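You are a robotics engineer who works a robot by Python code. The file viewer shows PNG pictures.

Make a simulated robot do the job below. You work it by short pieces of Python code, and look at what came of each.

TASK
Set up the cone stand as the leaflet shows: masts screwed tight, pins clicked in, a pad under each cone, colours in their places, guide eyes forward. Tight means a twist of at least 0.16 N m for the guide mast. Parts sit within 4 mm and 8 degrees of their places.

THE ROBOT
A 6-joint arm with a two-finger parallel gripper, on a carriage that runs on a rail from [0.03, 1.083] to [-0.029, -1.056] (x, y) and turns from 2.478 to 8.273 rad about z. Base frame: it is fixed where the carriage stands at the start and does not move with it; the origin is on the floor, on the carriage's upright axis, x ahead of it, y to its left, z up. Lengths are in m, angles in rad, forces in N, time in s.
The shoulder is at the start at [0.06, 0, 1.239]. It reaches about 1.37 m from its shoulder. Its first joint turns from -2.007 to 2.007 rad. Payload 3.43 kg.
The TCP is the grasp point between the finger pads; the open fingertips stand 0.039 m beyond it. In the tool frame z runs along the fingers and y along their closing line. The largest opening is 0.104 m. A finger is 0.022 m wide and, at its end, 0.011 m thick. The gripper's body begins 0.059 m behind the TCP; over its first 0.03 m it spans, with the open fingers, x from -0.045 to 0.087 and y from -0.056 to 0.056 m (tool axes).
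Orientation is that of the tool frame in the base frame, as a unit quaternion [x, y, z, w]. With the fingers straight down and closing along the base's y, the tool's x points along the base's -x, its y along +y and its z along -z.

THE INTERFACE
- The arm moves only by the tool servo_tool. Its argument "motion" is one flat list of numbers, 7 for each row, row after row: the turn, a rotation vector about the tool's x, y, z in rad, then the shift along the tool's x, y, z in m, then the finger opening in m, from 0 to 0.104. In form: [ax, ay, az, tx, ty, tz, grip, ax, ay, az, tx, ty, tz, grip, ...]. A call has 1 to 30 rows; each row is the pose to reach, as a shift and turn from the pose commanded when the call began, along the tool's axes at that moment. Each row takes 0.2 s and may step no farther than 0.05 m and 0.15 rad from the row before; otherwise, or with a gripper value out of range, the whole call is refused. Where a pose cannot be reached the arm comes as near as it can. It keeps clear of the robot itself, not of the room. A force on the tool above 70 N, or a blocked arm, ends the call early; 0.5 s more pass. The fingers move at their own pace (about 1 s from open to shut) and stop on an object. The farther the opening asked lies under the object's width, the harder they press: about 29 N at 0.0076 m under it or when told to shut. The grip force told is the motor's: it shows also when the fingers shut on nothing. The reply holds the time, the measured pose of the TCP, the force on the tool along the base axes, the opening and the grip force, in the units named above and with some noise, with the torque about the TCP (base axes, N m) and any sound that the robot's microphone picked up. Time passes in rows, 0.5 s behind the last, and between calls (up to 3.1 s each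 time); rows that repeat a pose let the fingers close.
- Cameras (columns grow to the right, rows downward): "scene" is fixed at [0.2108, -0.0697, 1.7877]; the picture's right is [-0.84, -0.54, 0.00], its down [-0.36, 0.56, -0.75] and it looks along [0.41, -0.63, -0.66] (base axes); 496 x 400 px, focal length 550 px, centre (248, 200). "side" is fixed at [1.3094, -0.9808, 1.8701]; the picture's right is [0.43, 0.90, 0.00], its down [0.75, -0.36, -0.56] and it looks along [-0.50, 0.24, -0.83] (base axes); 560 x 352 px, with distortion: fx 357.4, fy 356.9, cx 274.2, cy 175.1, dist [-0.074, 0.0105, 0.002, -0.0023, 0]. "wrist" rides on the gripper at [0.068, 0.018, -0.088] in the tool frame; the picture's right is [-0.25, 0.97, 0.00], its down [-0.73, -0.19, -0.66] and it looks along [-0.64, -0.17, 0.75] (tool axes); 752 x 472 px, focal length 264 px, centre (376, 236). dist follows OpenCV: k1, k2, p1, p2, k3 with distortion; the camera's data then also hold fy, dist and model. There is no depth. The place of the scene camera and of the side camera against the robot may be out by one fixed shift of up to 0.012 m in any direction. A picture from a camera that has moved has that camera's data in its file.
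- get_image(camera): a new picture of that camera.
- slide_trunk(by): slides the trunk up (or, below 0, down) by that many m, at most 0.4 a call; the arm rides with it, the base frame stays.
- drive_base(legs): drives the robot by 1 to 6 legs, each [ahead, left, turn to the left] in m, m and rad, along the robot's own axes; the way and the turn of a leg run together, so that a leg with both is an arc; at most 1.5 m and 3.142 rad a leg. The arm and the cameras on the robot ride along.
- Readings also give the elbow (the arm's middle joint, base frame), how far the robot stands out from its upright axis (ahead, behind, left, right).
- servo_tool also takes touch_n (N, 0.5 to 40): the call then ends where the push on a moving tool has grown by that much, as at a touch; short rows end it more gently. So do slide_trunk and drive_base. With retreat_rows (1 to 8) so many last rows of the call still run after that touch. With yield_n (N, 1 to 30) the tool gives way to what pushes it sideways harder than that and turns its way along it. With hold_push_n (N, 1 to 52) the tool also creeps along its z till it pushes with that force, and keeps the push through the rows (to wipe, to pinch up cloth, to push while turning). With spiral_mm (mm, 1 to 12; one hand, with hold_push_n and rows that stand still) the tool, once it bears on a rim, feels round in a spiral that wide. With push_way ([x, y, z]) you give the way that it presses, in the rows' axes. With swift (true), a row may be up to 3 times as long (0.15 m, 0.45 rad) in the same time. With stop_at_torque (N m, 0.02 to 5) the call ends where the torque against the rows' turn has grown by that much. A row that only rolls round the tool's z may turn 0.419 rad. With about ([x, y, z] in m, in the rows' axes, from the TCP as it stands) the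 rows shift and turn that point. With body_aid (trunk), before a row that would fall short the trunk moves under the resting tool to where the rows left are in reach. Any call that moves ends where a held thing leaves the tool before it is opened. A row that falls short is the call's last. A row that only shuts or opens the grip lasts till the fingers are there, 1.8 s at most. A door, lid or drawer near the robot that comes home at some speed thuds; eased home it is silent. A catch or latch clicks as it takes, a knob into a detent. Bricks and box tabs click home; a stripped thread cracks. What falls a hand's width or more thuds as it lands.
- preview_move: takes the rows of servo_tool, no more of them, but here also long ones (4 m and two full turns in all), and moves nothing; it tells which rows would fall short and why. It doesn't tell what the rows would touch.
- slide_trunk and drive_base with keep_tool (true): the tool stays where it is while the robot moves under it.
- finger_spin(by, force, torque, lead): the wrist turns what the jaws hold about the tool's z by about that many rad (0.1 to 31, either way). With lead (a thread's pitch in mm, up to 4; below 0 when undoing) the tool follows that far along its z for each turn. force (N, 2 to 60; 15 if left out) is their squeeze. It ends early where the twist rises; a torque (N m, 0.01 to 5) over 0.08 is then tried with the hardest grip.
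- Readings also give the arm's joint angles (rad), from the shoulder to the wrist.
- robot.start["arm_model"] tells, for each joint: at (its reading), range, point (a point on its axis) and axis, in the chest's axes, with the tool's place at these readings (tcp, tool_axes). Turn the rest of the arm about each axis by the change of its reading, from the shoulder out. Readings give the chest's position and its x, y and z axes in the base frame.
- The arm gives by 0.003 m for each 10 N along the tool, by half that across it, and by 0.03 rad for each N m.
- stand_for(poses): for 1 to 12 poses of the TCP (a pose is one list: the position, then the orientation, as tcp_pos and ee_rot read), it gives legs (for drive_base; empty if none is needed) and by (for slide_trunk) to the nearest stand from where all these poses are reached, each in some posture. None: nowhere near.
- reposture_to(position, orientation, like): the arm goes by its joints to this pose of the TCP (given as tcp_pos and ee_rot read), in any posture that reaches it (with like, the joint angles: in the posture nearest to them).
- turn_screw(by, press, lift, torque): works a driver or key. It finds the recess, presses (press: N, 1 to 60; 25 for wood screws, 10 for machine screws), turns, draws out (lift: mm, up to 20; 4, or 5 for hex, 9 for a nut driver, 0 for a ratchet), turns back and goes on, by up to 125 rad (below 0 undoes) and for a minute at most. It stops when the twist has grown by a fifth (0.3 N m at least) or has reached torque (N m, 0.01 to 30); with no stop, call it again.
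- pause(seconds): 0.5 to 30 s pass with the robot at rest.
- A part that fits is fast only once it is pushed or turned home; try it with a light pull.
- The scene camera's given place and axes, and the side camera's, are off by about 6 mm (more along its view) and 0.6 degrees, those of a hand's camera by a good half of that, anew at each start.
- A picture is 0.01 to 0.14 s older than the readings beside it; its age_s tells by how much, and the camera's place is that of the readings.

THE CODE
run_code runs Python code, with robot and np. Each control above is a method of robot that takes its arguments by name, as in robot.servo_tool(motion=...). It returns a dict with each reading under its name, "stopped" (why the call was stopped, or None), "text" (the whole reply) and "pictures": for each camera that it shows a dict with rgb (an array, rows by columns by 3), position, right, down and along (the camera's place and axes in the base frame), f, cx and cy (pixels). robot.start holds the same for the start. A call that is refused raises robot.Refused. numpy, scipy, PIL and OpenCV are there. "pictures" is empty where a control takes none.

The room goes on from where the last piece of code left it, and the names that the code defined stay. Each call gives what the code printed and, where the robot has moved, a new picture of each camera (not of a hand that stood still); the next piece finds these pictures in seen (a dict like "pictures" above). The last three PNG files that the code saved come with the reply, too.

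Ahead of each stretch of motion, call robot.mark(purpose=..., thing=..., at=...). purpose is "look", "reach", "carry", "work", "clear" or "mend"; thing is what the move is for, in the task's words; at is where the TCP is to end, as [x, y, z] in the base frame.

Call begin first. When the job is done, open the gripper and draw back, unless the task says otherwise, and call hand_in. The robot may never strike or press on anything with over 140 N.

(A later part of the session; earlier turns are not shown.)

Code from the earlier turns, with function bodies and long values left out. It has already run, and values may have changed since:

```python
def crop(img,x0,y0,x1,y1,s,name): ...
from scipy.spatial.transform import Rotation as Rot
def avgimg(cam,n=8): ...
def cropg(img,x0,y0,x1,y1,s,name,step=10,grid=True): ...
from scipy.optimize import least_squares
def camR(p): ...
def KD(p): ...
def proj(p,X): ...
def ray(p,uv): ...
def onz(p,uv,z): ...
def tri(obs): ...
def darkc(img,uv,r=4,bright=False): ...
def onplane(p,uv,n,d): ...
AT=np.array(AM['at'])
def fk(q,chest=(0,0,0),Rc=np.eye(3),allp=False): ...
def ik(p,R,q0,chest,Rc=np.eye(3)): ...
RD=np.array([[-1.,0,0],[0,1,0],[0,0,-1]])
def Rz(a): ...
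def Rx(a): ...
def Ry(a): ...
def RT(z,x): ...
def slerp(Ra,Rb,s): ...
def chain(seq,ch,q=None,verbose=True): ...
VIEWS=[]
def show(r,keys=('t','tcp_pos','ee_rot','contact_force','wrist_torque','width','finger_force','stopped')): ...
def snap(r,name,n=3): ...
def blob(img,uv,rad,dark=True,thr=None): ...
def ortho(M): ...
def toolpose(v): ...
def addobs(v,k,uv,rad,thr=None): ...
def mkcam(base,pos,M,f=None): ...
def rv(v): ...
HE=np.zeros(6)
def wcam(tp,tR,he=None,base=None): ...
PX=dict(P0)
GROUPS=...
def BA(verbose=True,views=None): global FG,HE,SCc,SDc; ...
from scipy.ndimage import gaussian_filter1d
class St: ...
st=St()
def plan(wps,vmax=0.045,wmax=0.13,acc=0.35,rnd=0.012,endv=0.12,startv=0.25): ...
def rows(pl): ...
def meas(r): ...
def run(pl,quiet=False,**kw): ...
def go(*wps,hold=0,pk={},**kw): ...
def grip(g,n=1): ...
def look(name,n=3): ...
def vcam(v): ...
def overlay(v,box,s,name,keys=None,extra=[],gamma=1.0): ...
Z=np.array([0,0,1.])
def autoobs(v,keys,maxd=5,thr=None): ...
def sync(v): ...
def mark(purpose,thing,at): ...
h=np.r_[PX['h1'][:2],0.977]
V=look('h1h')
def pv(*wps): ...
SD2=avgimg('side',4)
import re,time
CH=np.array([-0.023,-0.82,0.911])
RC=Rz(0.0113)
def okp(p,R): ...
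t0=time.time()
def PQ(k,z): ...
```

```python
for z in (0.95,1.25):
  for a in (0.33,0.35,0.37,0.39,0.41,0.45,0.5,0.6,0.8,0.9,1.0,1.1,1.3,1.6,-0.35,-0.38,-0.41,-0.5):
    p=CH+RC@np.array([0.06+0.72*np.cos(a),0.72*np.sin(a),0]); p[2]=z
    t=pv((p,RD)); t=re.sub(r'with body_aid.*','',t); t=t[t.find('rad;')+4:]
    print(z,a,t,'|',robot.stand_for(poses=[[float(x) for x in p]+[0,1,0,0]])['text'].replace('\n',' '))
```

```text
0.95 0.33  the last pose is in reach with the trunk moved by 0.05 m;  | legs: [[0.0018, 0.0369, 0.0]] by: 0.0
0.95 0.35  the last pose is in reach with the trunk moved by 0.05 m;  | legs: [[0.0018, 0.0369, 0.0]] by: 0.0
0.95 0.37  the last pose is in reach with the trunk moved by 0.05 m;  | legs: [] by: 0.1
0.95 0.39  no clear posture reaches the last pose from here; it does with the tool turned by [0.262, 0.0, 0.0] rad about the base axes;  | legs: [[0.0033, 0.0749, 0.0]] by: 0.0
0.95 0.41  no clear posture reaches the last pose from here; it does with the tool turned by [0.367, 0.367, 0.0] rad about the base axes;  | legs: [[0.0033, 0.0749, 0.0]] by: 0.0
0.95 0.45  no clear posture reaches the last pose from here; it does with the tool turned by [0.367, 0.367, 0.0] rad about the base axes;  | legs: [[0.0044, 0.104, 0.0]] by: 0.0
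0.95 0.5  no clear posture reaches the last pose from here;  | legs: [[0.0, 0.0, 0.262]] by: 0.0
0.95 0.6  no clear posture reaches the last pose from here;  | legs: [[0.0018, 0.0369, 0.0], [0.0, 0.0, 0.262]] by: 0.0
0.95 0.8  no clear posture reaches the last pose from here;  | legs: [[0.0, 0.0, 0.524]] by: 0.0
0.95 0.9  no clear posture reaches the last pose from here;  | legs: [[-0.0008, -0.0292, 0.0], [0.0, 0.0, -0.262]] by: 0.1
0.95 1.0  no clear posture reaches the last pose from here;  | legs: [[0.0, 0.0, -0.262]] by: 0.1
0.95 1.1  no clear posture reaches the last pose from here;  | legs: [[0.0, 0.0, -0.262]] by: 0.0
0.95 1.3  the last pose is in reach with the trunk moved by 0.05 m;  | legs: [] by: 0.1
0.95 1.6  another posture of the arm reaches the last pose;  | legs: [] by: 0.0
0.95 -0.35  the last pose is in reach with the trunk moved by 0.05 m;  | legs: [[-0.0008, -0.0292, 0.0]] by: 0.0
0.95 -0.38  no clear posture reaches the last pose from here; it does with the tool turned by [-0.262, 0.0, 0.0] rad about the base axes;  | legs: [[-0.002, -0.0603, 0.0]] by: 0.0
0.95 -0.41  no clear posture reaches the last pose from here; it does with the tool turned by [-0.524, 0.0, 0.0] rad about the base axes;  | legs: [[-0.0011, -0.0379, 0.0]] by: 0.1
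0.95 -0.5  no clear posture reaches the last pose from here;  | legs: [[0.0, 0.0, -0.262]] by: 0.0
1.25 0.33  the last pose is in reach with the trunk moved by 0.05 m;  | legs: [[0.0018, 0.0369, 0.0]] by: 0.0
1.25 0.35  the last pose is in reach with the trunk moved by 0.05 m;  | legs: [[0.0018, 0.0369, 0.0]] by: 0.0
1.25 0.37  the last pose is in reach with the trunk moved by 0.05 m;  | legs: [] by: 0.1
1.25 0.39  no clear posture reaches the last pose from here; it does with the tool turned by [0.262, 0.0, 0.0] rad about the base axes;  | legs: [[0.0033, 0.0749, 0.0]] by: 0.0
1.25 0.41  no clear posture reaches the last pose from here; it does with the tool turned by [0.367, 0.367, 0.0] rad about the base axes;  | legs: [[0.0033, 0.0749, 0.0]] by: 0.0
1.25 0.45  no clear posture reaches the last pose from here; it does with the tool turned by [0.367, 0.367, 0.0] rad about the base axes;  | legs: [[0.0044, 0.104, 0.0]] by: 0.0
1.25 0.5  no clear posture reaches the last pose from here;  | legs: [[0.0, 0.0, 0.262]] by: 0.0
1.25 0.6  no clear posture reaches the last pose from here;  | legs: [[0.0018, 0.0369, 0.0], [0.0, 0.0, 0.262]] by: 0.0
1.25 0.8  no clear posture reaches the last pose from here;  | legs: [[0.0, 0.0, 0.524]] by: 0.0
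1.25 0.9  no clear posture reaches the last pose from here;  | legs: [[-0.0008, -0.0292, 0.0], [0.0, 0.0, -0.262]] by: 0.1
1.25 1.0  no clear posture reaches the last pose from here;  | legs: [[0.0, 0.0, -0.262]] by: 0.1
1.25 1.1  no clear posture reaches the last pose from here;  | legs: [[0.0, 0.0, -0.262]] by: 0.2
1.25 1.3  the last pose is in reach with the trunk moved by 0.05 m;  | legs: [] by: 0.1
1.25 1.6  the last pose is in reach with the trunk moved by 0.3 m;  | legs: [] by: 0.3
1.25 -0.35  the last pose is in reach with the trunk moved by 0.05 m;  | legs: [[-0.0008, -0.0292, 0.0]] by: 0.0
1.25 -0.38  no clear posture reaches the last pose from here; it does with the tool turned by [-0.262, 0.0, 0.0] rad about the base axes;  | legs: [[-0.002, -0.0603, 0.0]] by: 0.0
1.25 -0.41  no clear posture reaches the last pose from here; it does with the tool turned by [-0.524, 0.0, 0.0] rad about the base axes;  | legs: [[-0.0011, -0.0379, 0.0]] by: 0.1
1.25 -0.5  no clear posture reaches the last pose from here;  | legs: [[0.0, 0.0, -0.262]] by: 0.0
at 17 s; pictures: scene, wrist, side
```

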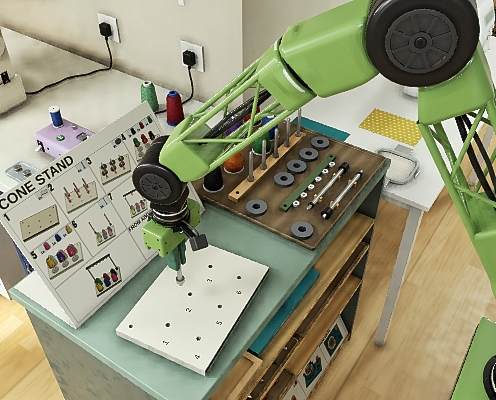

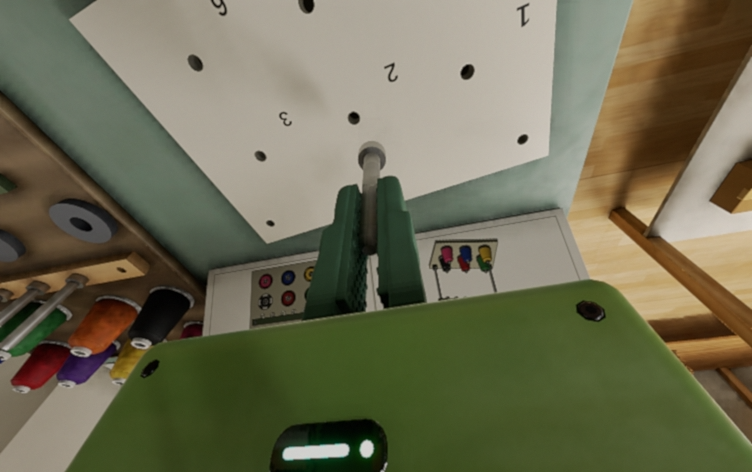

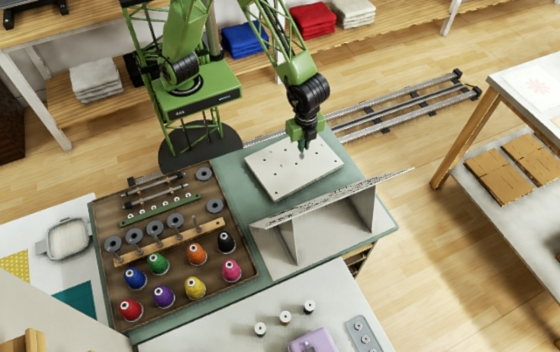

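```python
def railx(y): return -0.0004+0.0276*y
def azd(k,y,hd):
    X=PX[k] if isinstance(k,str) else k
    dx=X[0]-railx(y)-0.06*np.cos(hd); dy=X[1]-y-0.06*np.sin(hd); return np.arctan2(dy,dx)-hd,np.hypot(dx,dy)
Ys,Hs=np.meshgrid(np.arange(-1.05,-0.1,0.01),np.arange(-1.0,0.5,0.01))
def marg(ks,dmax=1.08):
    m=np.full(Ys.shape,9.)
    for k in ks:
        a,d=azd(k,Ys,Hs); m=np.minimum(m,np.where((d<dmax)&(d>0.55),0.375-np.abs(a),-1))
    return m
def best(ks,dmax=1.08):
    m=marg(ks,dmax); i=np.unravel_index(m.argmax(),m.shape); return round(m[i],3),round(Ys[i],2),round(Hs[i],2)
pins=['pin%d'%i for i in range(2,7)]; pads=['pad%d'%i for i in range(6)]; hs=['h%d'%i for i in range(1,7)]
for dm in (1.0,1.05,1.08,1.11):
    print(dm,'pins',best(hs+pins,dm),'pins+pads',best(hs+pins+pads,dm),'cones',best(hs+['green','red','black','pink','blue','yellow'],dm))
    for s in (['h1','h4','pin2','pin3'],['h1','h4','pin2','pin3','h2','pin4','h5'],['pin5','pin6','h3','h6','pad5','pad4','pad3','pad2','h2','h5'],['h1','green'],['h2','red'],['h5','blue'],['h4','yellow'],['h2','red','black','h3','h6','pink','blue','h5'],['h1','h4','pad0','pad1','green','yellow','black','pink']):
        print('    ',s,best(s,dm))
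```

```text
1.0 pins (np.float64(-0.021), np.float64(-0.53), np.float64(-0.35)) pins+pads (np.float64(-0.052), np.float64(-0.53), np.float64(-0.37)) cones (np.float64(-0.071), np.float64(-0.78), np.float64(-0.03))
     ['h1', 'h4', 'pin2', 'pin3'] (np.float64(0.116), np.float64(-0.35), np.float64(-0.48))
     ['h1', 'h4', 'pin2', 'pin3', 'h2', 'pin4', 'h5'] (np.float64(0.068), np.float64(-0.41), np.float64(-0.44))
     ['pin5', 'pin6', 'h3', 'h6', 'pad5', 'pad4', 'pad3', 'pad2', 'h2', 'h5'] (np.float64(0.012), np.float64(-0.53), np.float64(-0.44))
     ['h1', 'green'] (np.float64(0.043), np.float64(-0.51), np.float64(-0.32))
     ['h2', 'red'] (np.float64(0.005), np.float64(-0.78), np.float64(-0.1))
     ['h5', 'blue'] (np.float64(0.056), np.float64(-0.6), np.float64(-0.31))
     ['h4', 'yellow'] (np.float64(0.062), np.float64(-0.63), np.float64(-0.12))
     ['h2', 'red', 'black', 'h3', 'h6', 'pink', 'blue', 'h5'] (np.float64(-0.004), np.float64(-0.78), np.float64(-0.09))
     ['h1', 'h4', 'pad0', 'pad1', 'green', 'yellow', 'black', 'pink'] (np.float64(0.001), np.float64(-0.63), np.float64(-0.18))
1.05 pins (np.float64(0.008), np.float64(-0.45), np.float64(-0.43)) pins+pads (np.float64(-0.015), np.float64(-0.45), np.float64(-0.46)) cones (np.float64(-0.044), np.float64(-0.67), np.float64(-0.16))
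     ['h1', 'h4', 'pin2', 'pin3'] (np.float64(0.145), np.float64(-0.27), np.float64(-0.56))
     ['h1', 'h4', 'pin2', 'pin3', 'h2', 'pin4', 'h5'] (np.float64(0.102), np.float64(-0.33), np.float64(-0.52))
     ['pin5', 'pin6', 'h3', 'h6', 'pad5', 'pad4', 'pad3', 'pad2', 'h2', 'h5'] (np.float64(0.046), np.float64(-0.45), np.float64(-0.52))
     ['h1', 'green'] (np.float64(0.075), np.float64(-0.42), np.float64(-0.42))
     ['h2', 'red'] (np.float64(0.037), np.float64(-0.67), np.float64(-0.22))
     ['h5', 'blue'] (np.float64(0.099), np.float64(-0.51), np.float64(-0.41))
     ['h4', 'yellow'] (np.float64(0.109), np.float64(-0.51), np.float64(-0.27))
     ['h2', 'red', 'black', 'h3', 'h6', 'pink', 'blue', 'h5'] (np.float64(0.03), np.float64(-0.67), np.float64(-0.22))
     ['h1', 'h4', 'pad0', 'pad1', 'green', 'yellow', 'black', 'pink'] (np.float64(0.043), np.float64(-0.51), np.float64(-0.32))
1.08 pins (np.float64(0.025), np.float64(-0.41), np.float64(-0.48)) pins+pads (np.float64(0.002), np.float64(-0.41), np.float64(-0.5)) cones (np.float64(-0.021), np.float64(-0.61), np.float64(-0.23))
     ['h1', 'h4', 'pin2', 'pin3'] (np.float64(0.158), np.float64(-0.23), np.float64(-0.6))
     ['h1', 'h4', 'pin2', 'pin3', 'h2', 'pin4', 'h5'] (np.float64(0.118), np.float64(-0.29), np.float64(-0.56))
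     ['pin5', 'pin6', 'h3', 'h6', 'pad5', 'pad4', 'pad3', 'pad2', 'h2', 'h5'] (np.float64(0.062), np.float64(-0.41), np.float64(-0.56))
     ['h1', 'green'] (np.float64(0.097), np.float64(-0.37), np.float64(-0.47))
     ['h2', 'red'] (np.float64(0.059), np.float64(-0.61), np.float64(-0.28))
     ['h5', 'blue'] (np.float64(0.119), np.float64(-0.46), np.float64(-0.47))
     ['h4', 'yellow'] (np.float64(0.137), np.float64(-0.45), np.float64(-0.34))
     ['h2', 'red', 'black', 'h3', 'h6', 'pink', 'blue', 'h5'] (np.float64(0.052), np.float64(-0.61), np.float64(-0.29))
     ['h1', 'h4', 'pad0', 'pad1', 'green', 'yellow', 'black', 'pink'] (np.float64(0.065), np.float64(-0.45), np.float64(-0.38))
1.11 pins (np.float64(0.043), np.float64(-0.37), np.float64(-0.52)) pins+pads (np.float64(0.019), np.float64(-0.37), np.float64(-0.54)) cones (np.float64(0.003), np.float64(-0.55), np.float64(-0.29))
     ['h1', 'h4', 'pin2', 'pin3'] (np.float64(0.168), np.float64(-0.19), np.float64(-0.64))
     ['h1', 'h4', 'pin2', 'pin3', 'h2', 'pin4', 'h5'] (np.float64(0.131), np.float64(-0.25), np.float64(-0.6))
     ['pin5', 'pin6', 'h3', 'h6', 'pad5', 'pad4', 'pad3', 'pad2', 'h2', 'h5'] (np.float64(0.076), np.float64(-0.37), np.float64(-0.6))
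     ['h1', 'green'] (np.float64(0.114), np.float64(-0.33), np.float64(-0.51))
     ['h2', 'red'] (np.float64(0.079), np.float64(-0.55), np.float64(-0.35))
     ['h5', 'blue'] (np.float64(0.14), np.float64(-0.42), np.float64(-0.51))
     ['h4', 'yellow'] (np.float64(0.164), np.float64(-0.39), np.float64(-0.41))
     ['h2', 'red', 'black', 'h3', 'h6', 'pink', 'blue', 'h5'] (np.float64(0.068), np.float64(-0.55), np.float64(-0.36))
     ['h1', 'h4', 'pad0', 'pad1', 'green', 'yellow', 'black', 'pink'] (np.float64(0.088), np.float64(-0.39), np.float64(-0.45))
at 17 s; pictures: none, as the robot has not moved
```

```python
def after(r):
    st.r=r; st.p,mR=meas(r); st.mp,st.mR=st.p,mR
    print(r['text'])
    global CH,RC
    CH=np.array(r['chest position']); RC=np.array(r['chest axes'])
    return mR
mark('mend','stand from which the pin reaches hole 1',st.p)
r=robot.slide_trunk(by=0.1,keep_tool=True); after(r)
r=robot.drive_base(legs=[[0.017,0.43,-0.53]],keep_tool=True); mR=after(r)
print(Rot.from_matrix(mR@RD.T).as_rotvec())
```

```text
t: 19.2
tcp_pos: [0.7029, -0.5946, 0.9964]
ee_rot: [0.001, 1.0, 0.001, -0.001]
contact_force: [-0.4, -0.4, -0.5]
wrist_torque: [0.02, -0.04, -0.04]
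width: 0.01
finger_force: 28.8
joint angles: [-0.312, 0.562, 0.0, 1.984, 0.003, 0.597, 0.323]
elbow: [0.4216, -0.6887, 1.5644]
trunk travel left (down, up): [-0.624, 0.366]
robot x, y, heading: [-0.0233, -0.8205, 0.013]
stands out: [0.799, 0.3, 2.137, 0.472]
chest position: [-0.023, -0.818, 1.0071]
chest axes: [[0.9999, 0.0113, 0.0], [-0.0113, 0.9999, 0.0], [0.0, 0.0, 1.0]]
t: 28.3
tcp_pos: [0.7026, -0.5987, 0.9971]
ee_rot: [-0.001, 1.0, -0.001, -0.003]
contact_force: [-0.1, 0.0, -0.2]
wrist_torque: [0.04, -0.01, 0.0]
width: 0.01
finger_force: 29.2
joint angles: [-0.288, 0.541, 0.0, 2.033, -0.003, 0.571, -0.232]
elbow: [0.4227, -0.5359, 1.5758]
trunk travel left (down, up): [-0.622, 0.368]
robot x, y, heading: [-0.01, -0.4139, -0.525]
stands out: [0.783, 0.936, 1.584, 0.834]
chest position: [-0.0123, -0.4122, 1.007]
chest axes: [[0.8672, -0.4979, 0.0001], [0.4979, 0.8672, 0.0], [0.0, 0.0, 1.0]]
cut short: leg 1
[-0.0015  0.0041  0.0012]
at 28 s; pictures: scene, wrist, side
```

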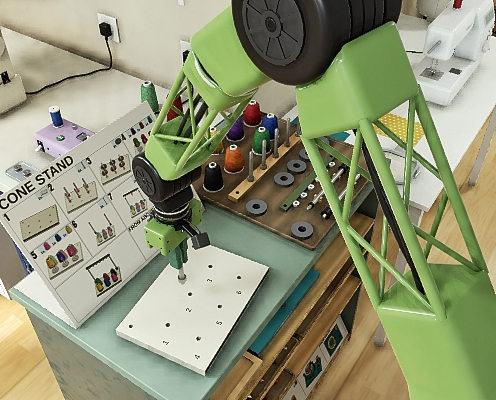

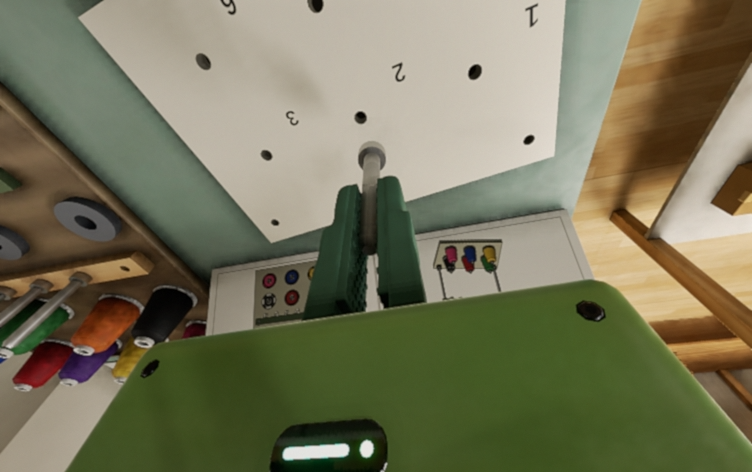

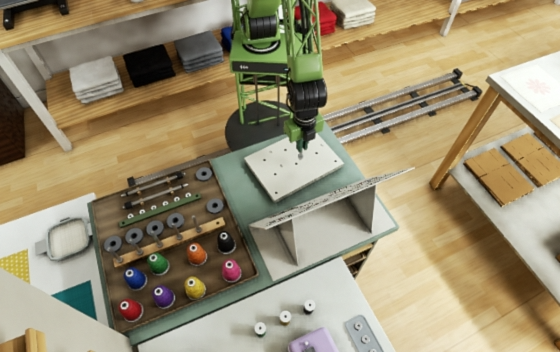

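```python
V=look('h1b'); autoobs(V,['h1','h2','h3','h6','mL','mR','pad1'],thr=0.7)
ks=BA(); sync(V); st.R=RD
for k in hs+['pin6','pad5','pad4','green','black']:
    a,d=azd(k,-0.4125,-0.5213)
    print(k,round(a,3),round(d,3),PX[k],pv((np.r_[PX[k][:2],1.0],RD),(np.r_[PX[k][:2],0.92],RD))[:150])
```

```text
h1 [0.5 0.2] 1.11 196 True
   h2 [0.7 0.2] 1.11 188 True
   h3 [0.8 0.3] 1.12 162 True
   h6 [0.9 0.3] 1.14 155 True
   mL [0.3 0. ] 0.98 205 True
   mR [0.7 0.1] 0.98 158 True
   pad1 [0.8 0.2] 1.19 88 True
sc rms 0.21 [('pin4', array([0.3, 0.7]))]
sd rms 0.18 [('pin6', array([ 0.8, -0. ]))]
start n 7 rms 0.07 [-0.  -0.  -0.1  0.3  0.  -0.1] []
drv n 17 rms 0.05 [-0.9  0.  -0.1 -0.5  1.2  0.5] []
drv2 n 21 rms 0.12 [-0.1  0.1  0.4 -0.3  0.5  0.7] []
pin1h n 18 rms 0.12 [ 0.3  0.3  0.2 -0.1 -0.6  0.2] []
pin1g n 5 rms 0.14 [ 0.2  0.2 -0.7  0.3 -0.9 -1.4] []
h1h n 7 rms 0.03 [ 0.3 -0.4  0.   0.1 -0.2  0.3] []
h1b n 7 rms 0.04 [-0.2 -0.3  0.1  0.   0.1 -0.4] []
fing [[0.7, 0.0], [-1.1, 0.6], [0.0, -1.9], [0.0, 0.6], [-0.0, 0.1], [0.4, -1.1], [-0.0, -0.1], [-0.2, 0.9]]
he [ 0.0037  0.0025 -0.0042 -0.0017 -0.0018 -0.0015] sd [0.0007 0.0003 0.0015 0.0011 0.0021 0.0013]
sc [-0.0049  0.0033 -0.0045  0.0052  0.0048 -0.0088] sd [ 0.0015 -0.0019 -0.0094 -0.0007  0.0107 -0.0041] fg [ 0.0102 -0.0287  0.039  -0.    ] cost 36.60610165896399
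h1 0.399 0.646 [ 0.6813 -0.5211  0.8792] would fall short: row 1, 2 (row 1: the arm would meet the robot's body; short by 0.019 m and 0.0 rad; no clear posture reaches the last pose from here
h2 0.275 0.67 [ 0.6901 -0.6056  0.8792] every row is in reach
h3 0.162 0.704 [ 0.6989 -0.69    0.8792] every row is in reach
h4 0.372 0.578 [ 0.6118 -0.5282  0.8793] would fall short: row 2 (row 2: the arm would meet the robot's body; short by 0.005 m and 0.0 rad; another posture of the arm reaches the last pose; w
h5 0.236 0.605 [ 0.6207 -0.6129  0.8792] every row is in reach
h6 0.113 0.642 [ 0.6293 -0.6973  0.8792] every row is in reach
pin6 -0.296 1.074 [ 0.7751 -1.2262  0.9658] every row is in reach
pad5 -0.349 1.039 [ 0.7103 -1.237   0.8737] every row is in reach
pad4 -0.305 0.992 [ 0.7122 -1.1722  0.8737] every row is in reach
green -0.189 1.051 [ 0.8372 -1.1278  0.9334] every row is in reach
black -0.015 0.952 [ 0.859  -0.929   0.9334] every row is in reach
at 28 s; pictures: scene, wrist, side
```

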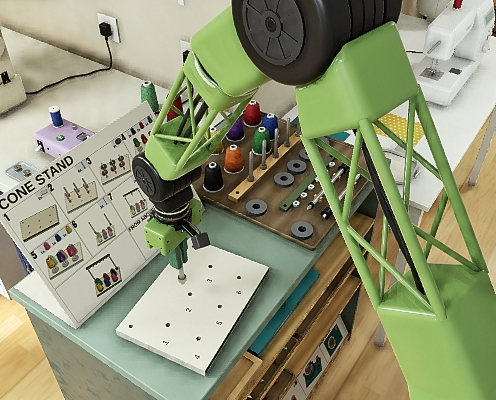

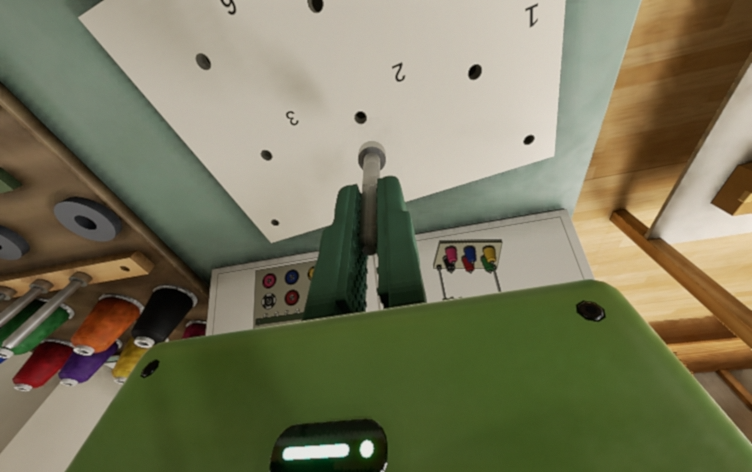

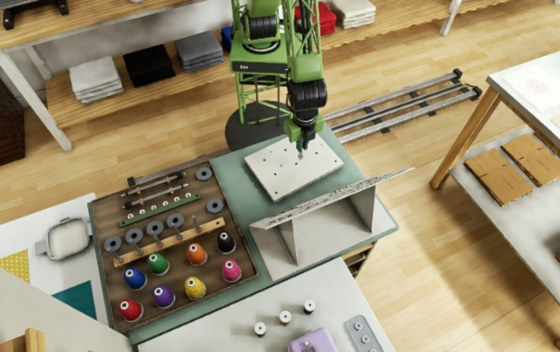

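```python
def railleg(dy,turn=0.0):
    hd=np.arctan2(RC[0,1],RC[0,0]); d=np.array([0.0276*dy,dy]); a=hd+turn/2
    k=1/np.sinc(turn/2/np.pi)
    return [float(k*(d[0]*np.cos(a)+d[1]*np.sin(a))),float(k*(-d[0]*np.sin(a)+d[1]*np.cos(a))),float(turn)]
h=np.r_[PX['h1'][:2],0.977]
mark('carry','pin into hole 1',h-0.026*Z)
r=robot.drive_base(legs=[railleg(0.028)]); mR=after(r)
st.R=Rz(Rot.from_matrix(mR@RD.T).as_rotvec()[2])@RD
for k in ['h1','h4','pin6','pad5']: print(k,pv((np.r_[PX[k][:2],1.0],RD),(np.r_[PX[k][:2],0.92],RD))[:150])
def go(*wps,hold=0,pk={},**kw):
    pl=plan(wps,**pk); pl+= [pl[-1]]*hold
    t=robot.preview_move(motion=rows(pl[:30]))['text']
    if 'every row' not in t: raise RuntimeError(t)
    return run(pl,**kw)
go((h+0.012*Z,RD,0),(h,RD,0),pk=dict(rnd=0.006))
V=look('h1h2'); autoobs(V,['h2','h3','h4','h5','h6','mL','mR'],thr=0.7)
overlay(V,(330,110,420,200),12,'b.png',keys=GROUPS[0])
```

```text
t: 29.3
tcp_pos: [0.7049, -0.572, 0.9961]
ee_rot: [-0.001, 1.0, -0.001, -0.003]
contact_force: [-0.3, 0.4, -0.7]
wrist_torque: [-0.01, -0.03, 0.02]
width: 0.01
finger_force: 28.8
joint angles: [-0.288, 0.541, 0.0, 2.033, -0.002, 0.571, -0.232]
elbow: [0.428, -0.5057, 1.5737]
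trunk travel left (down, up): [-0.622, 0.368]
robot x, y, heading: [-0.0101, -0.3799, -0.527]
stands out: [0.783, 0.924, 1.559, 0.858]
chest position: [-0.0103, -0.3849, 1.0074]
chest axes: [[0.8671, -0.4981, 0.0], [0.4981, 0.8671, -0.0001], [0.0, 0.0001, 1.0]]
h1 every row is in reach
h4 every row is in reach
pin6 every row is in reach
pad5 every row is in reach
t=30.6 n=4 p=[ 0.6785 -0.52    0.9762] err_mm=[-2.7  1.1 -0.8] err_mrad=[-1.9  5.2  1.1] F=[0.0, -0.2, 0.1] T=[-0.03, -0.04, -0.03] w=0.01 ff=29.1 stop=None
   >> joints allow a turn about the tool's z of: [3.142, -2.793]
   h2 [-0.6 -0.5] 1.12 172 True
   h3 [-0.7 -0.3] 1.12 160 True
   h4 [-1.  -1.3] 1.14 189 True
   h5 [-0.9 -1.2] 1.15 156 True
   h6 [-0.9 -0.4] 1.14 144 True
   mL [-0.3 -0.6] 0.97 204 True
   mR [-0.4 -0.1] 0.94 159 True
at 31 s; pictures: scene, wrist, side, b.png
```

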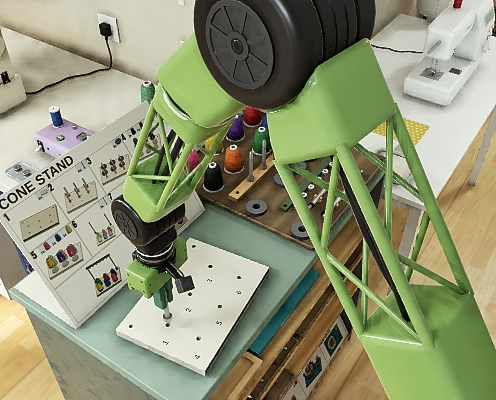

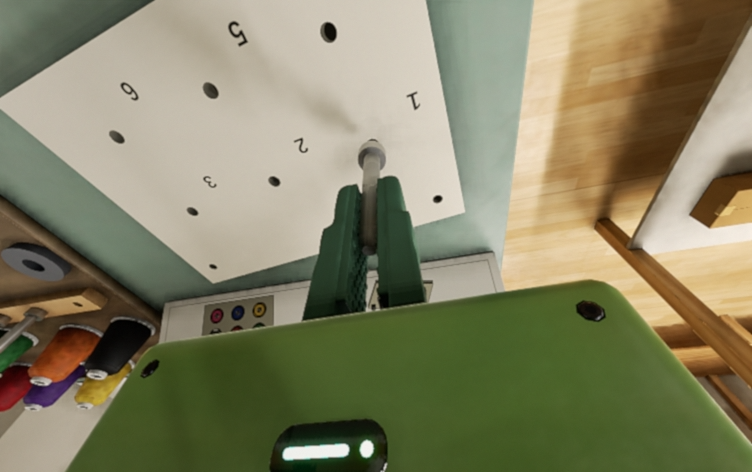

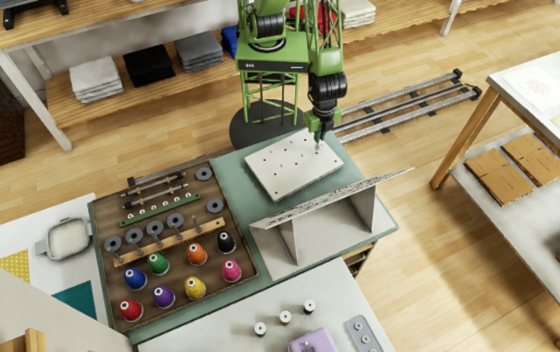

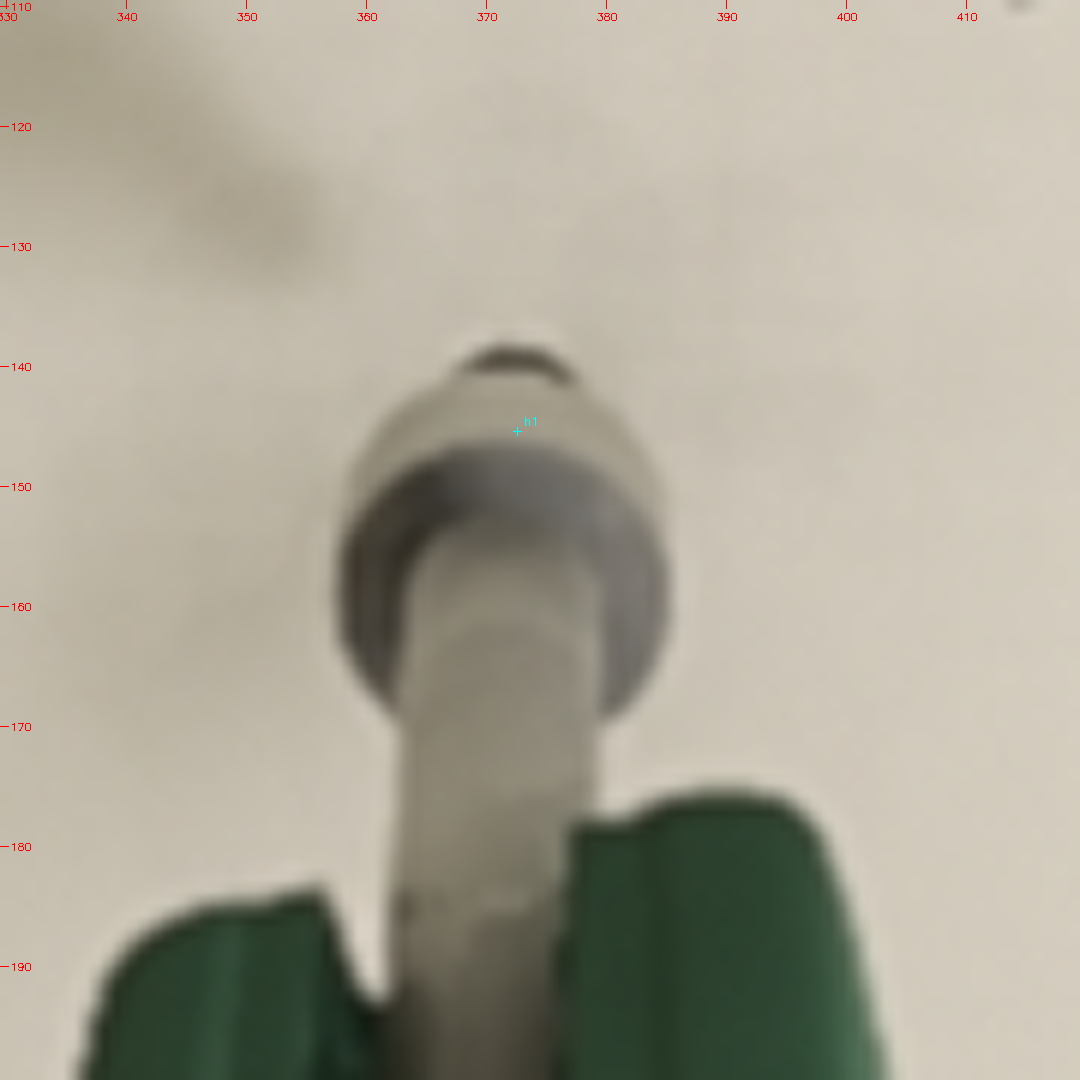

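```python
from scipy.ndimage import map_coordinates
def pnp(v,verbose=True):
    ks=list(v['obs']); X=np.array([PX[k] for k in ks]).reshape(-1,3); U=np.array([v['obs'][k] for k in ks]).reshape(-1,2)
    def f(d): return np.r_[d[:3]/0.0006,d[3:]/0.0012,((proj(wcam(v['tp']+d[:3],rv(d[3:])@v['tR']),X)-U)/0.3).ravel() if len(ks) else []]
    s=least_squares(f,np.zeros(6),loss='soft_l1',x_scale=0.001); v['d']=s.x
    if verbose: print('pnp',ks,(s.x*1000).round(1),'rms px',(0.3*np.sqrt((s.fun[6:]**2).mean())).round(2) if ks else None)
def sync(v,rot=True):
    d=v.get('d',np.zeros(6)); st.p=v['tp']+d[:3]
    if rot: st.R=rv(d[3:])@v['tR']
def circ(c,r,a0=0,a1=2*np.pi,n=40,R=np.eye(3)):
    a=np.linspace(a0,a1,n); return np.array(c)+r*np.c_[np.cos(a),np.sin(a),0*a]@R.T
def edgepts(img,cam,P,Cn,sign,rng=3.0,ch=None):
    """strongest edge along the outward normal of projected contour P"""
    g=img.astype(np.float32).mean(2) if ch is None else ch
    U=proj(cam,P); T=np.gradient(U,axis=0); N=np.c_[T[:,1],-T[:,0]]; N/=np.linalg.norm(N,axis=1)[:,None]+1e-9
    N*=np.sign(((U-proj(cam,Cn))*N).sum(1))[:,None]
    s=np.arange(-rng,rng+.01,0.2); Q=U[:,None]+s[None,:,None]*N[:,None]
    I=map_coordinates(g,[Q[...,1],Q[...,0]],order=3,mode='nearest'); D=np.gradient(gaussian_filter1d(I,2.5,axis=1,mode='nearest'),axis=1)*5
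    D=np.abs(D) if sign==0 else D*sign
    i=D.argmax(1); return U+s[i][:,None]*N,N,D.max(1)*((i>0)&(i<len(s)-1))
def fitcirc(img,cam,c,r,arcs,sign,fixr=True,R=np.eye(3),rng=3.0,freez=False,ch=None,minstr=3):
    c=np.array(c,float)
    for it in range(4):
        Ps=[circ(c,r,a0,a1,24,R) for a0,a1 in arcs]
        E=[edgepts(img,cam,P,c,sign,rng if it<2 else min(rng,2),ch) for P in Ps]; e=np.vstack([x[0] for x in E]); N=np.vstack([x[1] for x in E]); w=np.concatenate([x[2] for x in E])>minstr
        def un(x): return c+R@np.array([x[0],x[1],x[2] if freez else 0]),(r if fixr else r+x[3])
        def f(x):
            cc,rr=un(x); return np.r_[(((proj(cam,np.vstack([circ(cc,rr,a0,a1,24,R) for a0,a1 in arcs]))-e)*N).sum(1))[w],x*10]
        s=least_squares(f,np.zeros(4),loss='soft_l1',f_scale=0.3,x_scale=0.001); c,r=un(s.x)
    return c,r,float(np.sqrt((s.fun[:-4]**2).mean())),int(w.sum())
ks=BA(False); print(HE)
TC=wcam(np.zeros(3),np.eye(3))
arcs=[(-2.2,2.4)]
for z in (0.063,0.065,0.067):
    print(z,fitcirc(V['rgb'],TC,[0.0005,0,z],0.0085,arcs,+1,fixr=False))
print('top',onz(TC,(370.5,249),-0.0155))
vg=[v for v in VIEWS if v['name']=='pin1g'][0]; print('grip pose',vg['tp']+vg['d'][:3],PX['pin1'])
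print('now',V['tp']+V['d'][:3],Rot.from_matrix(rv(V['d'][3:])@V['tR']@RD.T).as_rotvec(),PX['h1'],V['d'])
for k in ['h2','h4','h5','mL']: print(k,fitcirc(V['rgb'],vcam(V),PX[k],0.0045,[(0,6.2)],+1,fixr=False),PX[k])
```

```text
[ 0.0037  0.0025 -0.0043 -0.0017 -0.0014 -0.0016]
0.063 (array([ 0.0014, -0.0002,  0.063 ]), np.float64(0.008753893666441198), 0.1815079541964099, 24)
0.065 (array([ 0.0006, -0.0005,  0.065 ]), np.float64(0.008843236750774646), 0.18177684098788863, 24)
0.067 (array([-0.0004, -0.0008,  0.067 ]), np.float64(0.008964575862525045), 0.18683051929736866, 24)
top [-0.     -0.0003 -0.0155]
grip pose [ 0.7858 -0.928   0.95  ] [ 0.7847 -0.9271  0.9659]
now [ 0.6789 -0.5199  0.9762] [-0.0015  0.005   0.0007] [ 0.681  -0.5212  0.8793] [ 0.0004  0.0001 -0.      0.0004 -0.0002 -0.0005]
h2 (array([ 0.6899, -0.6057,  0.8793]), np.float64(0.004410145042230789), 0.1339726522562436, 24) [ 0.6899 -0.6056  0.8793]
h4 (array([ 0.6115, -0.5286,  0.8793]), np.float64(0.004624786022877496), 0.13421486824618106, 24) [ 0.6115 -0.5284  0.8793]
h5 (array([ 0.6203, -0.6129,  0.8793]), np.float64(0.004631363735925422), 0.1128100205631448, 24) [ 0.6203 -0.6128  0.8793]
mL (array([ 0.7399, -0.4799,  0.8793]), np.float64(0.003720002717426604), 0.09656506364605366, 24) [ 0.74   -0.4798  0.8793]
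at 31 s; pictures: none, as the robot has not moved
```

```python
sync(V)
off=np.array([0.0007,-0.0004,0]); t=PX['h1']-RD@off
mark('work','click pin into hole 1',np.r_[t[:2],0.95])
go((np.r_[t[:2],0.969],RD,0),(np.r_[t[:2],0.947],RD,0),pk=dict(vmax=0.005,wmax=0.05,rnd=0.001,startv=0.8,endv=0.8),touch_n=5)
```

```text
t=32.2 n=7 p=[ 0.6807 -0.5219  0.9626] err_mm=[-1.1 -1.1 15.6] err_mrad=[-0.6  4.4  0.8] F=[0.7, 0.0, -1.0] T=[0.04, -0.03, 0.01] w=0.01 ff=29.2 stop=stopped in row 6: the force on the tool changed by as much as was asked; the commanded pose now lies on the row's line, as far along as the tool got
   >> joints allow a turn about the tool's z of: [3.142, -2.793]
   >> stopped in row 6: the force on the tool changed by as much as was asked; the commanded pose now lies on the row's line, as far along as the tool got
at 32 s; pictures: scene, wrist, side
```

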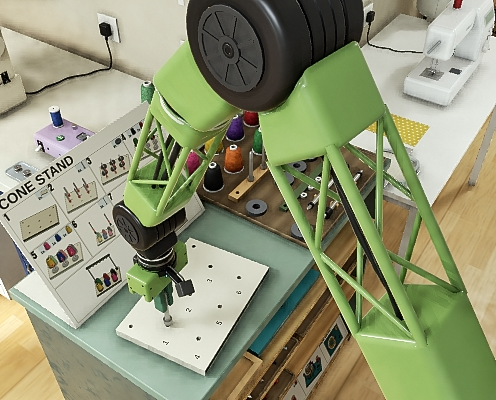

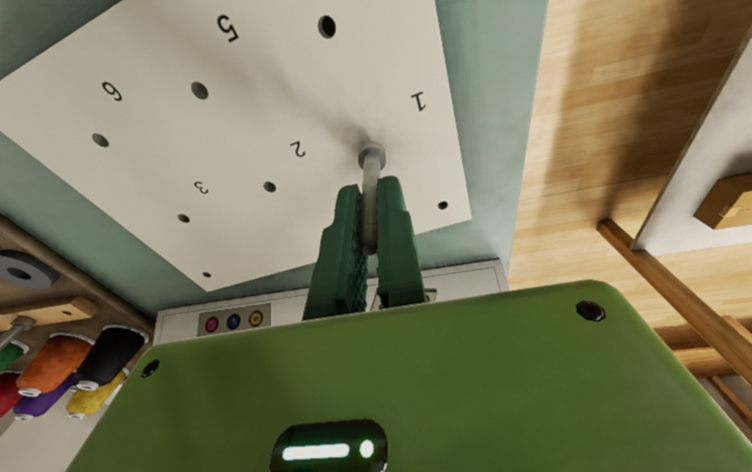

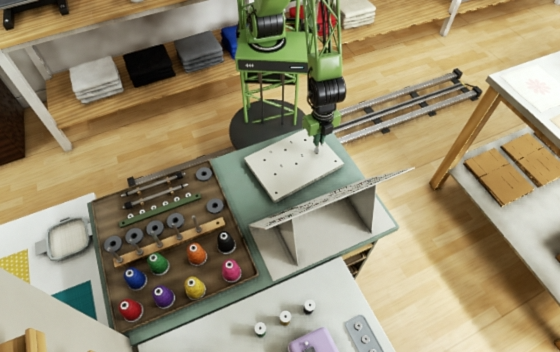

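```python
def holeobs(v,keys,verbose=False):
    cam=vcam(v)
    for k in keys:
        r0=0.0037 if k[0]=='m' else 0.0045
        U=proj(cam,circ(PX[k],r0+0.001))
        if U[:,0].min()<3 or U[:,0].max()>748 or U[:,1].min()<3 or U[:,1].max()>290 or (PX[k]-cam['position'])@cam['along']<0.03: continue
        c,r,e,n=fitcirc(v['rgb'],cam,PX[k],r0,[(0,6.03)],+1,fixr=False,rng=4,minstr=12)
        ok=n>=22 and e<0.35 and abs(r-r0)<0.0005
        if verbose or not ok: print('  ',k,((c-PX[k])*1000).round(1),round(r*1000,2),round(e,2),n,ok)
        if ok: v['obs'][k]=proj(cam,c)[0]
def tpose(v):
    d=v.get('d',np.zeros(6)); return v['tp']+d[:3],rv(d[3:])@v['tR']
V=look('h1t'); holeobs(V,['h2','h3','h4','h5','h6','mL','mR'],True); pnp(V)
c=fitcirc(V['rgb'],TC,[0.0005,0,0.065],0.0088,arcs,+1,fixr=False); print(c)
p,R=tpose(V); print(p,Rot.from_matrix(R@RD.T).as_rotvec(),'stud',p+R@np.r_[c[0][:2],0.083],'hole',PX['h1'])
overlay(V,(330,110,420,200),12,'b.png',keys=GROUPS[0],extra=circ(PX['h1'],0.0045))
SC2=avgimg('scene',6); cropg(SC2['rgb'],140,290,200,350,15,'a.png')
```

```text
h2 [-0.8 -0.1  0. ] 4.5 0.1 24 True
   h3 [-0.7 -0.1  0. ] 4.38 0.1 24 True
   h4 [-0.8 -0.1  0. ] 4.65 0.12 24 True
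   h5 [-0.8 -0.1  0. ] 4.66 0.16 24 True
   h6 [-0.8 -0.2  0. ] 4.59 0.12 24 True
   mL [-0.8  0.1  0. ] 3.78 0.11 24 True
   mR [-0.7 -0.1  0. ] 3.6 0.09 24 True
pnp ['h2', 'h3', 'h4', 'h5', 'h6', 'mL', 'mR'] [ 0.8  0.  -0.1  0.1 -0.3 -0. ] rms px 0.07
(array([ 0.0003, -0.0005,  0.065 ]), np.float64(0.00886595324656261), 0.23337595296389196, 24)
[ 0.6814 -0.5219  0.9625] [-0.0005  0.0041  0.0008] stud [ 0.6808 -0.5224  0.8795] hole [ 0.681  -0.5212  0.8793]
at 32 s; pictures: b.png, a.png
```

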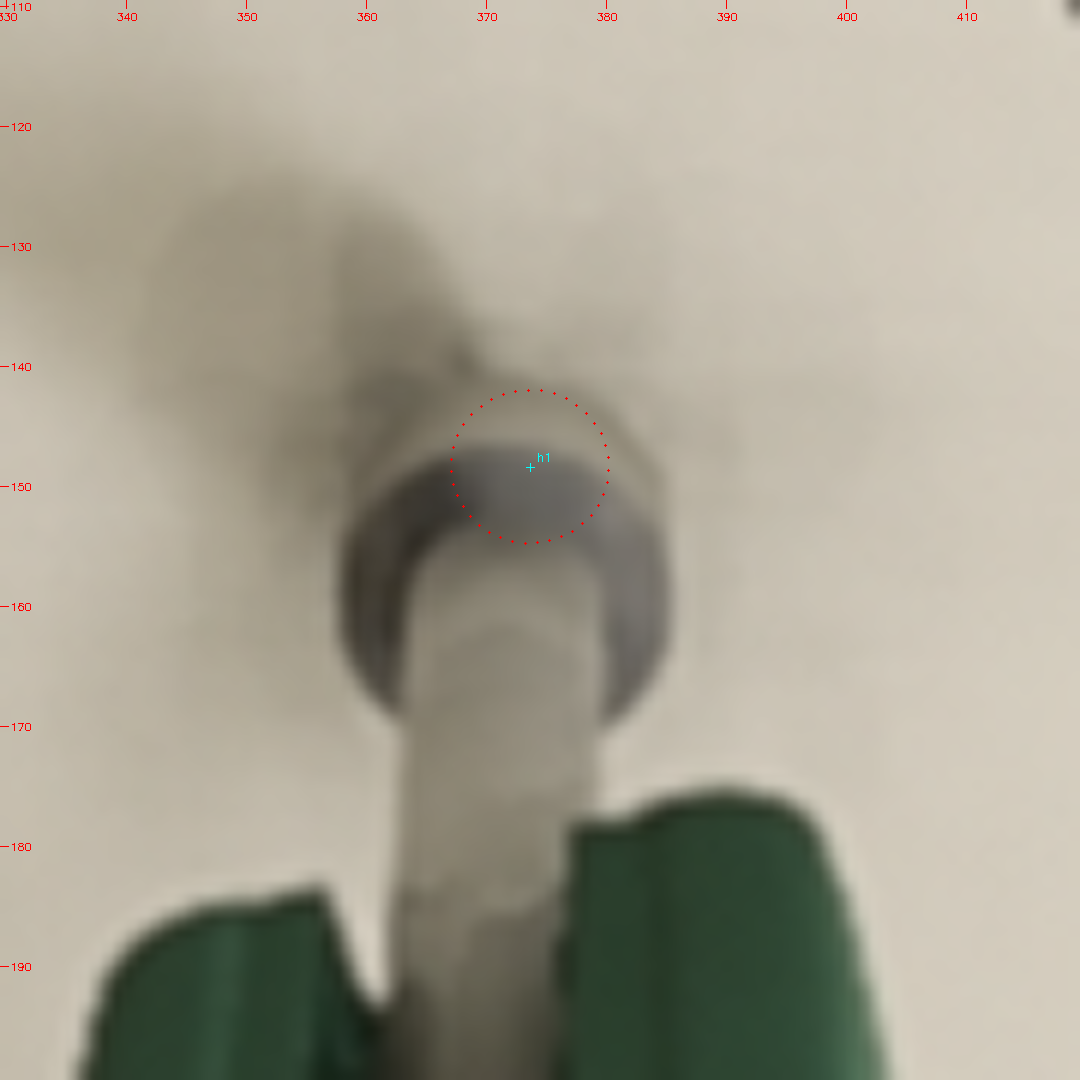

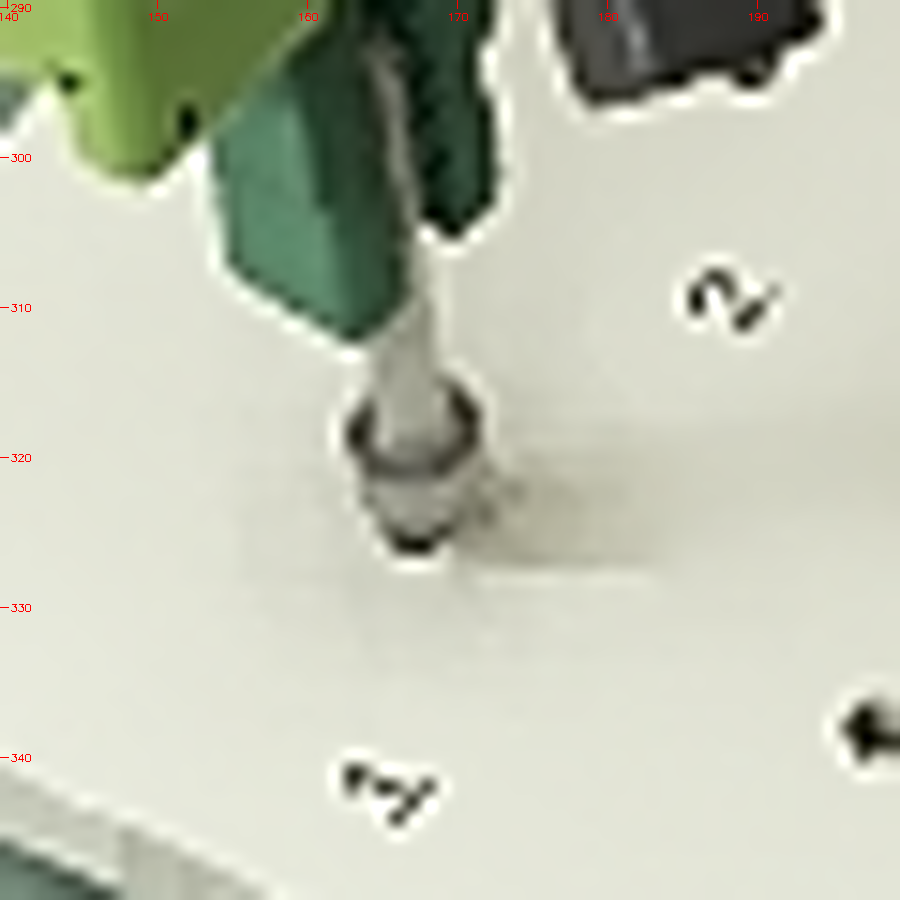

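```python
sync(V,False); st.R=RD
r=run([(st.p,st.R,0.0)]*3,hold_push_n=25,spiral_mm=3)
V=look('h1p'); overlay(V,(300,110,450,270),7,'b.png')
```

```text
t=36.4 n=3 p=[ 0.6822 -0.5213  0.9508] err_mm=[  0.7   0.6 -11.7] err_mrad=[ 6.6  5.1 -2.3] F=[-0.4, 0.7, 0.6] T=[0.0, 0.0, 0.0] w=0.01 ff=28.5 stop=stopped in row 3: it sank and bears again, or is held from two sides; the commanded pose is now the measured one
   >> mean force: [-0.61, 1.59, 8.23]
   >> joints allow a turn about the tool's z of: [3.142, -2.793]
   >> the tool went since the first touch: [0.0001, 0.0001, -0.0063]
   >> heard: snap
   >> stopped in row 3: it sank and bears again, or is held from two sides; the commanded pose is now the measured one
at 36 s; pictures: scene, wrist, side, b.png
```

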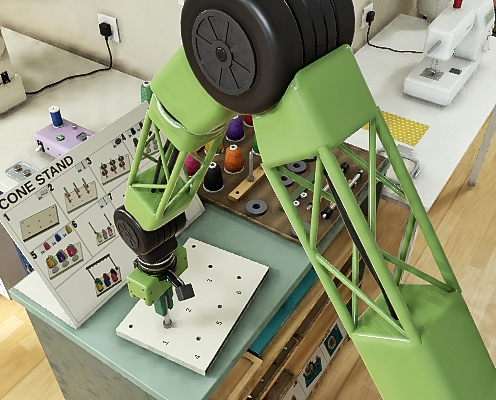

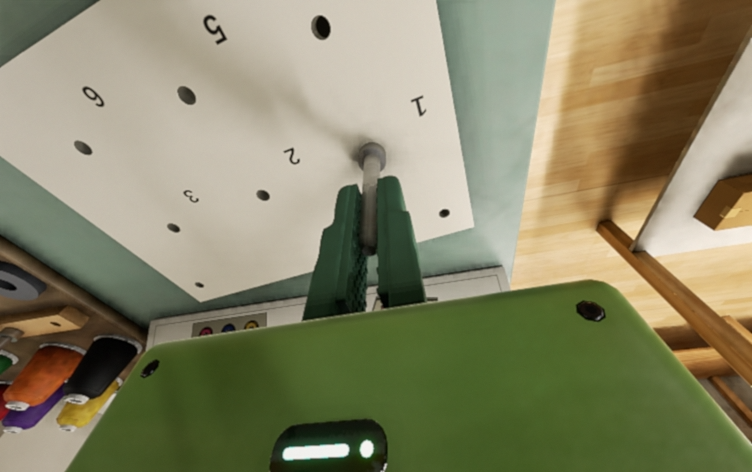

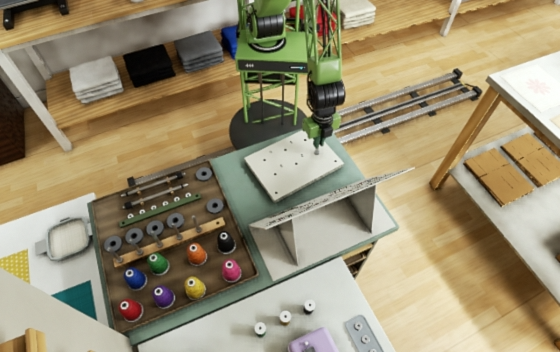

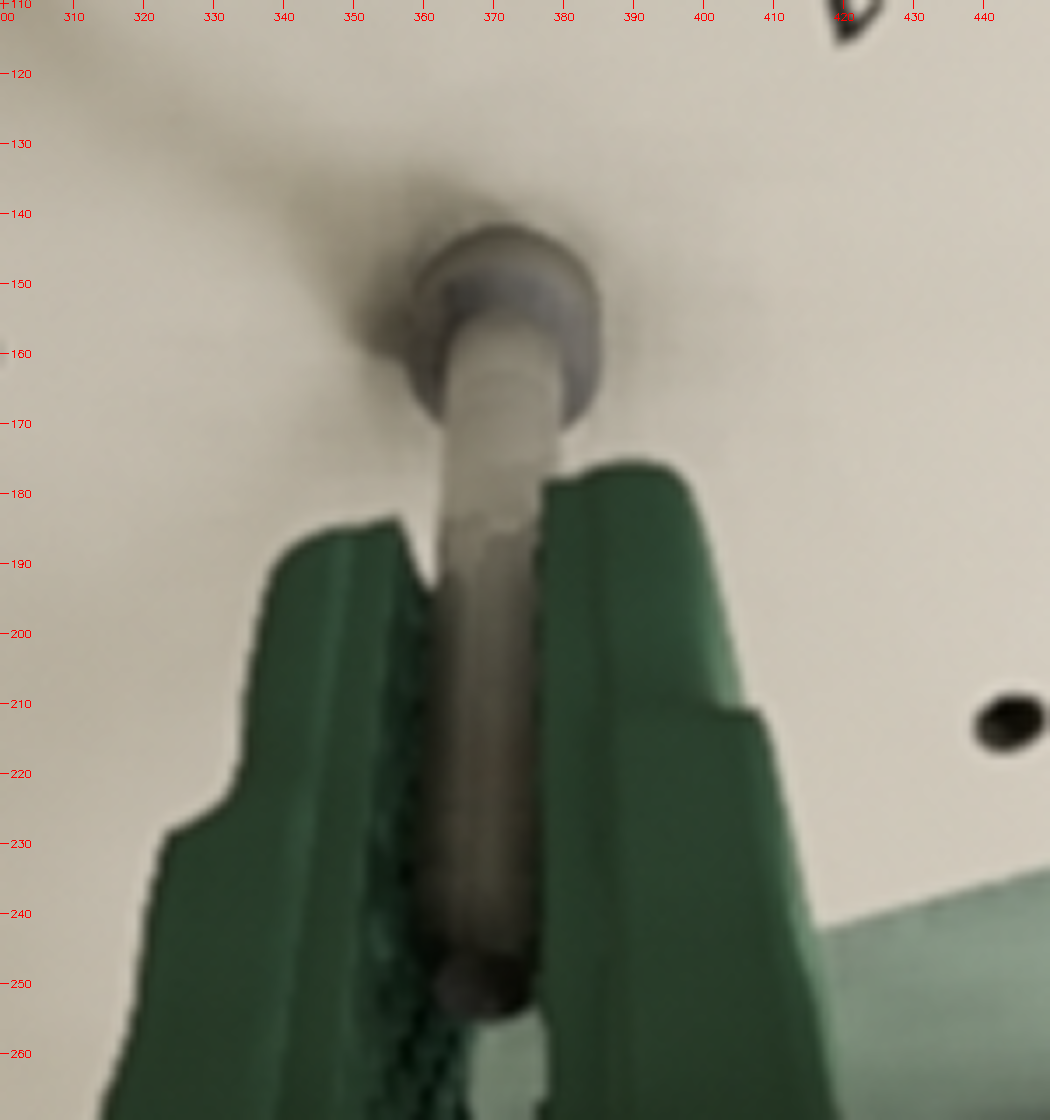

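```python
def pull(d=0.003,f=3.0):
    p=st.p.copy()
    return run([(p+Z*d*s,st.R,st.g) for s in (0.33,0.66,1.0)],touch_n=f)
mark('work','check pin 1 with a light pull',st.p+0.001*Z)
r=pull()
```

```text
t=37.3 n=3 p=[ 0.6822 -0.5213  0.9507] err_mm=[ 0.1 -0.  -3. ] err_mrad=[ 6.2  7.9 -1.3] F=[-0.9, -0.2, 0.4] T=[0.0, 0.04, 0.0] w=0.01 ff=28.7 stop=stopped in row 2: the force on the tool changed by as much as was asked; the commanded pose now lies on the row's line, as far along as the tool got
   >> joints allow a turn about the tool's z of: [3.142, -2.793]
   >> stopped in row 2: the force on the tool changed by as much as was asked; the commanded pose now lies on the row's line, as far along as the tool got
at 37 s; pictures: scene, wrist, side
```

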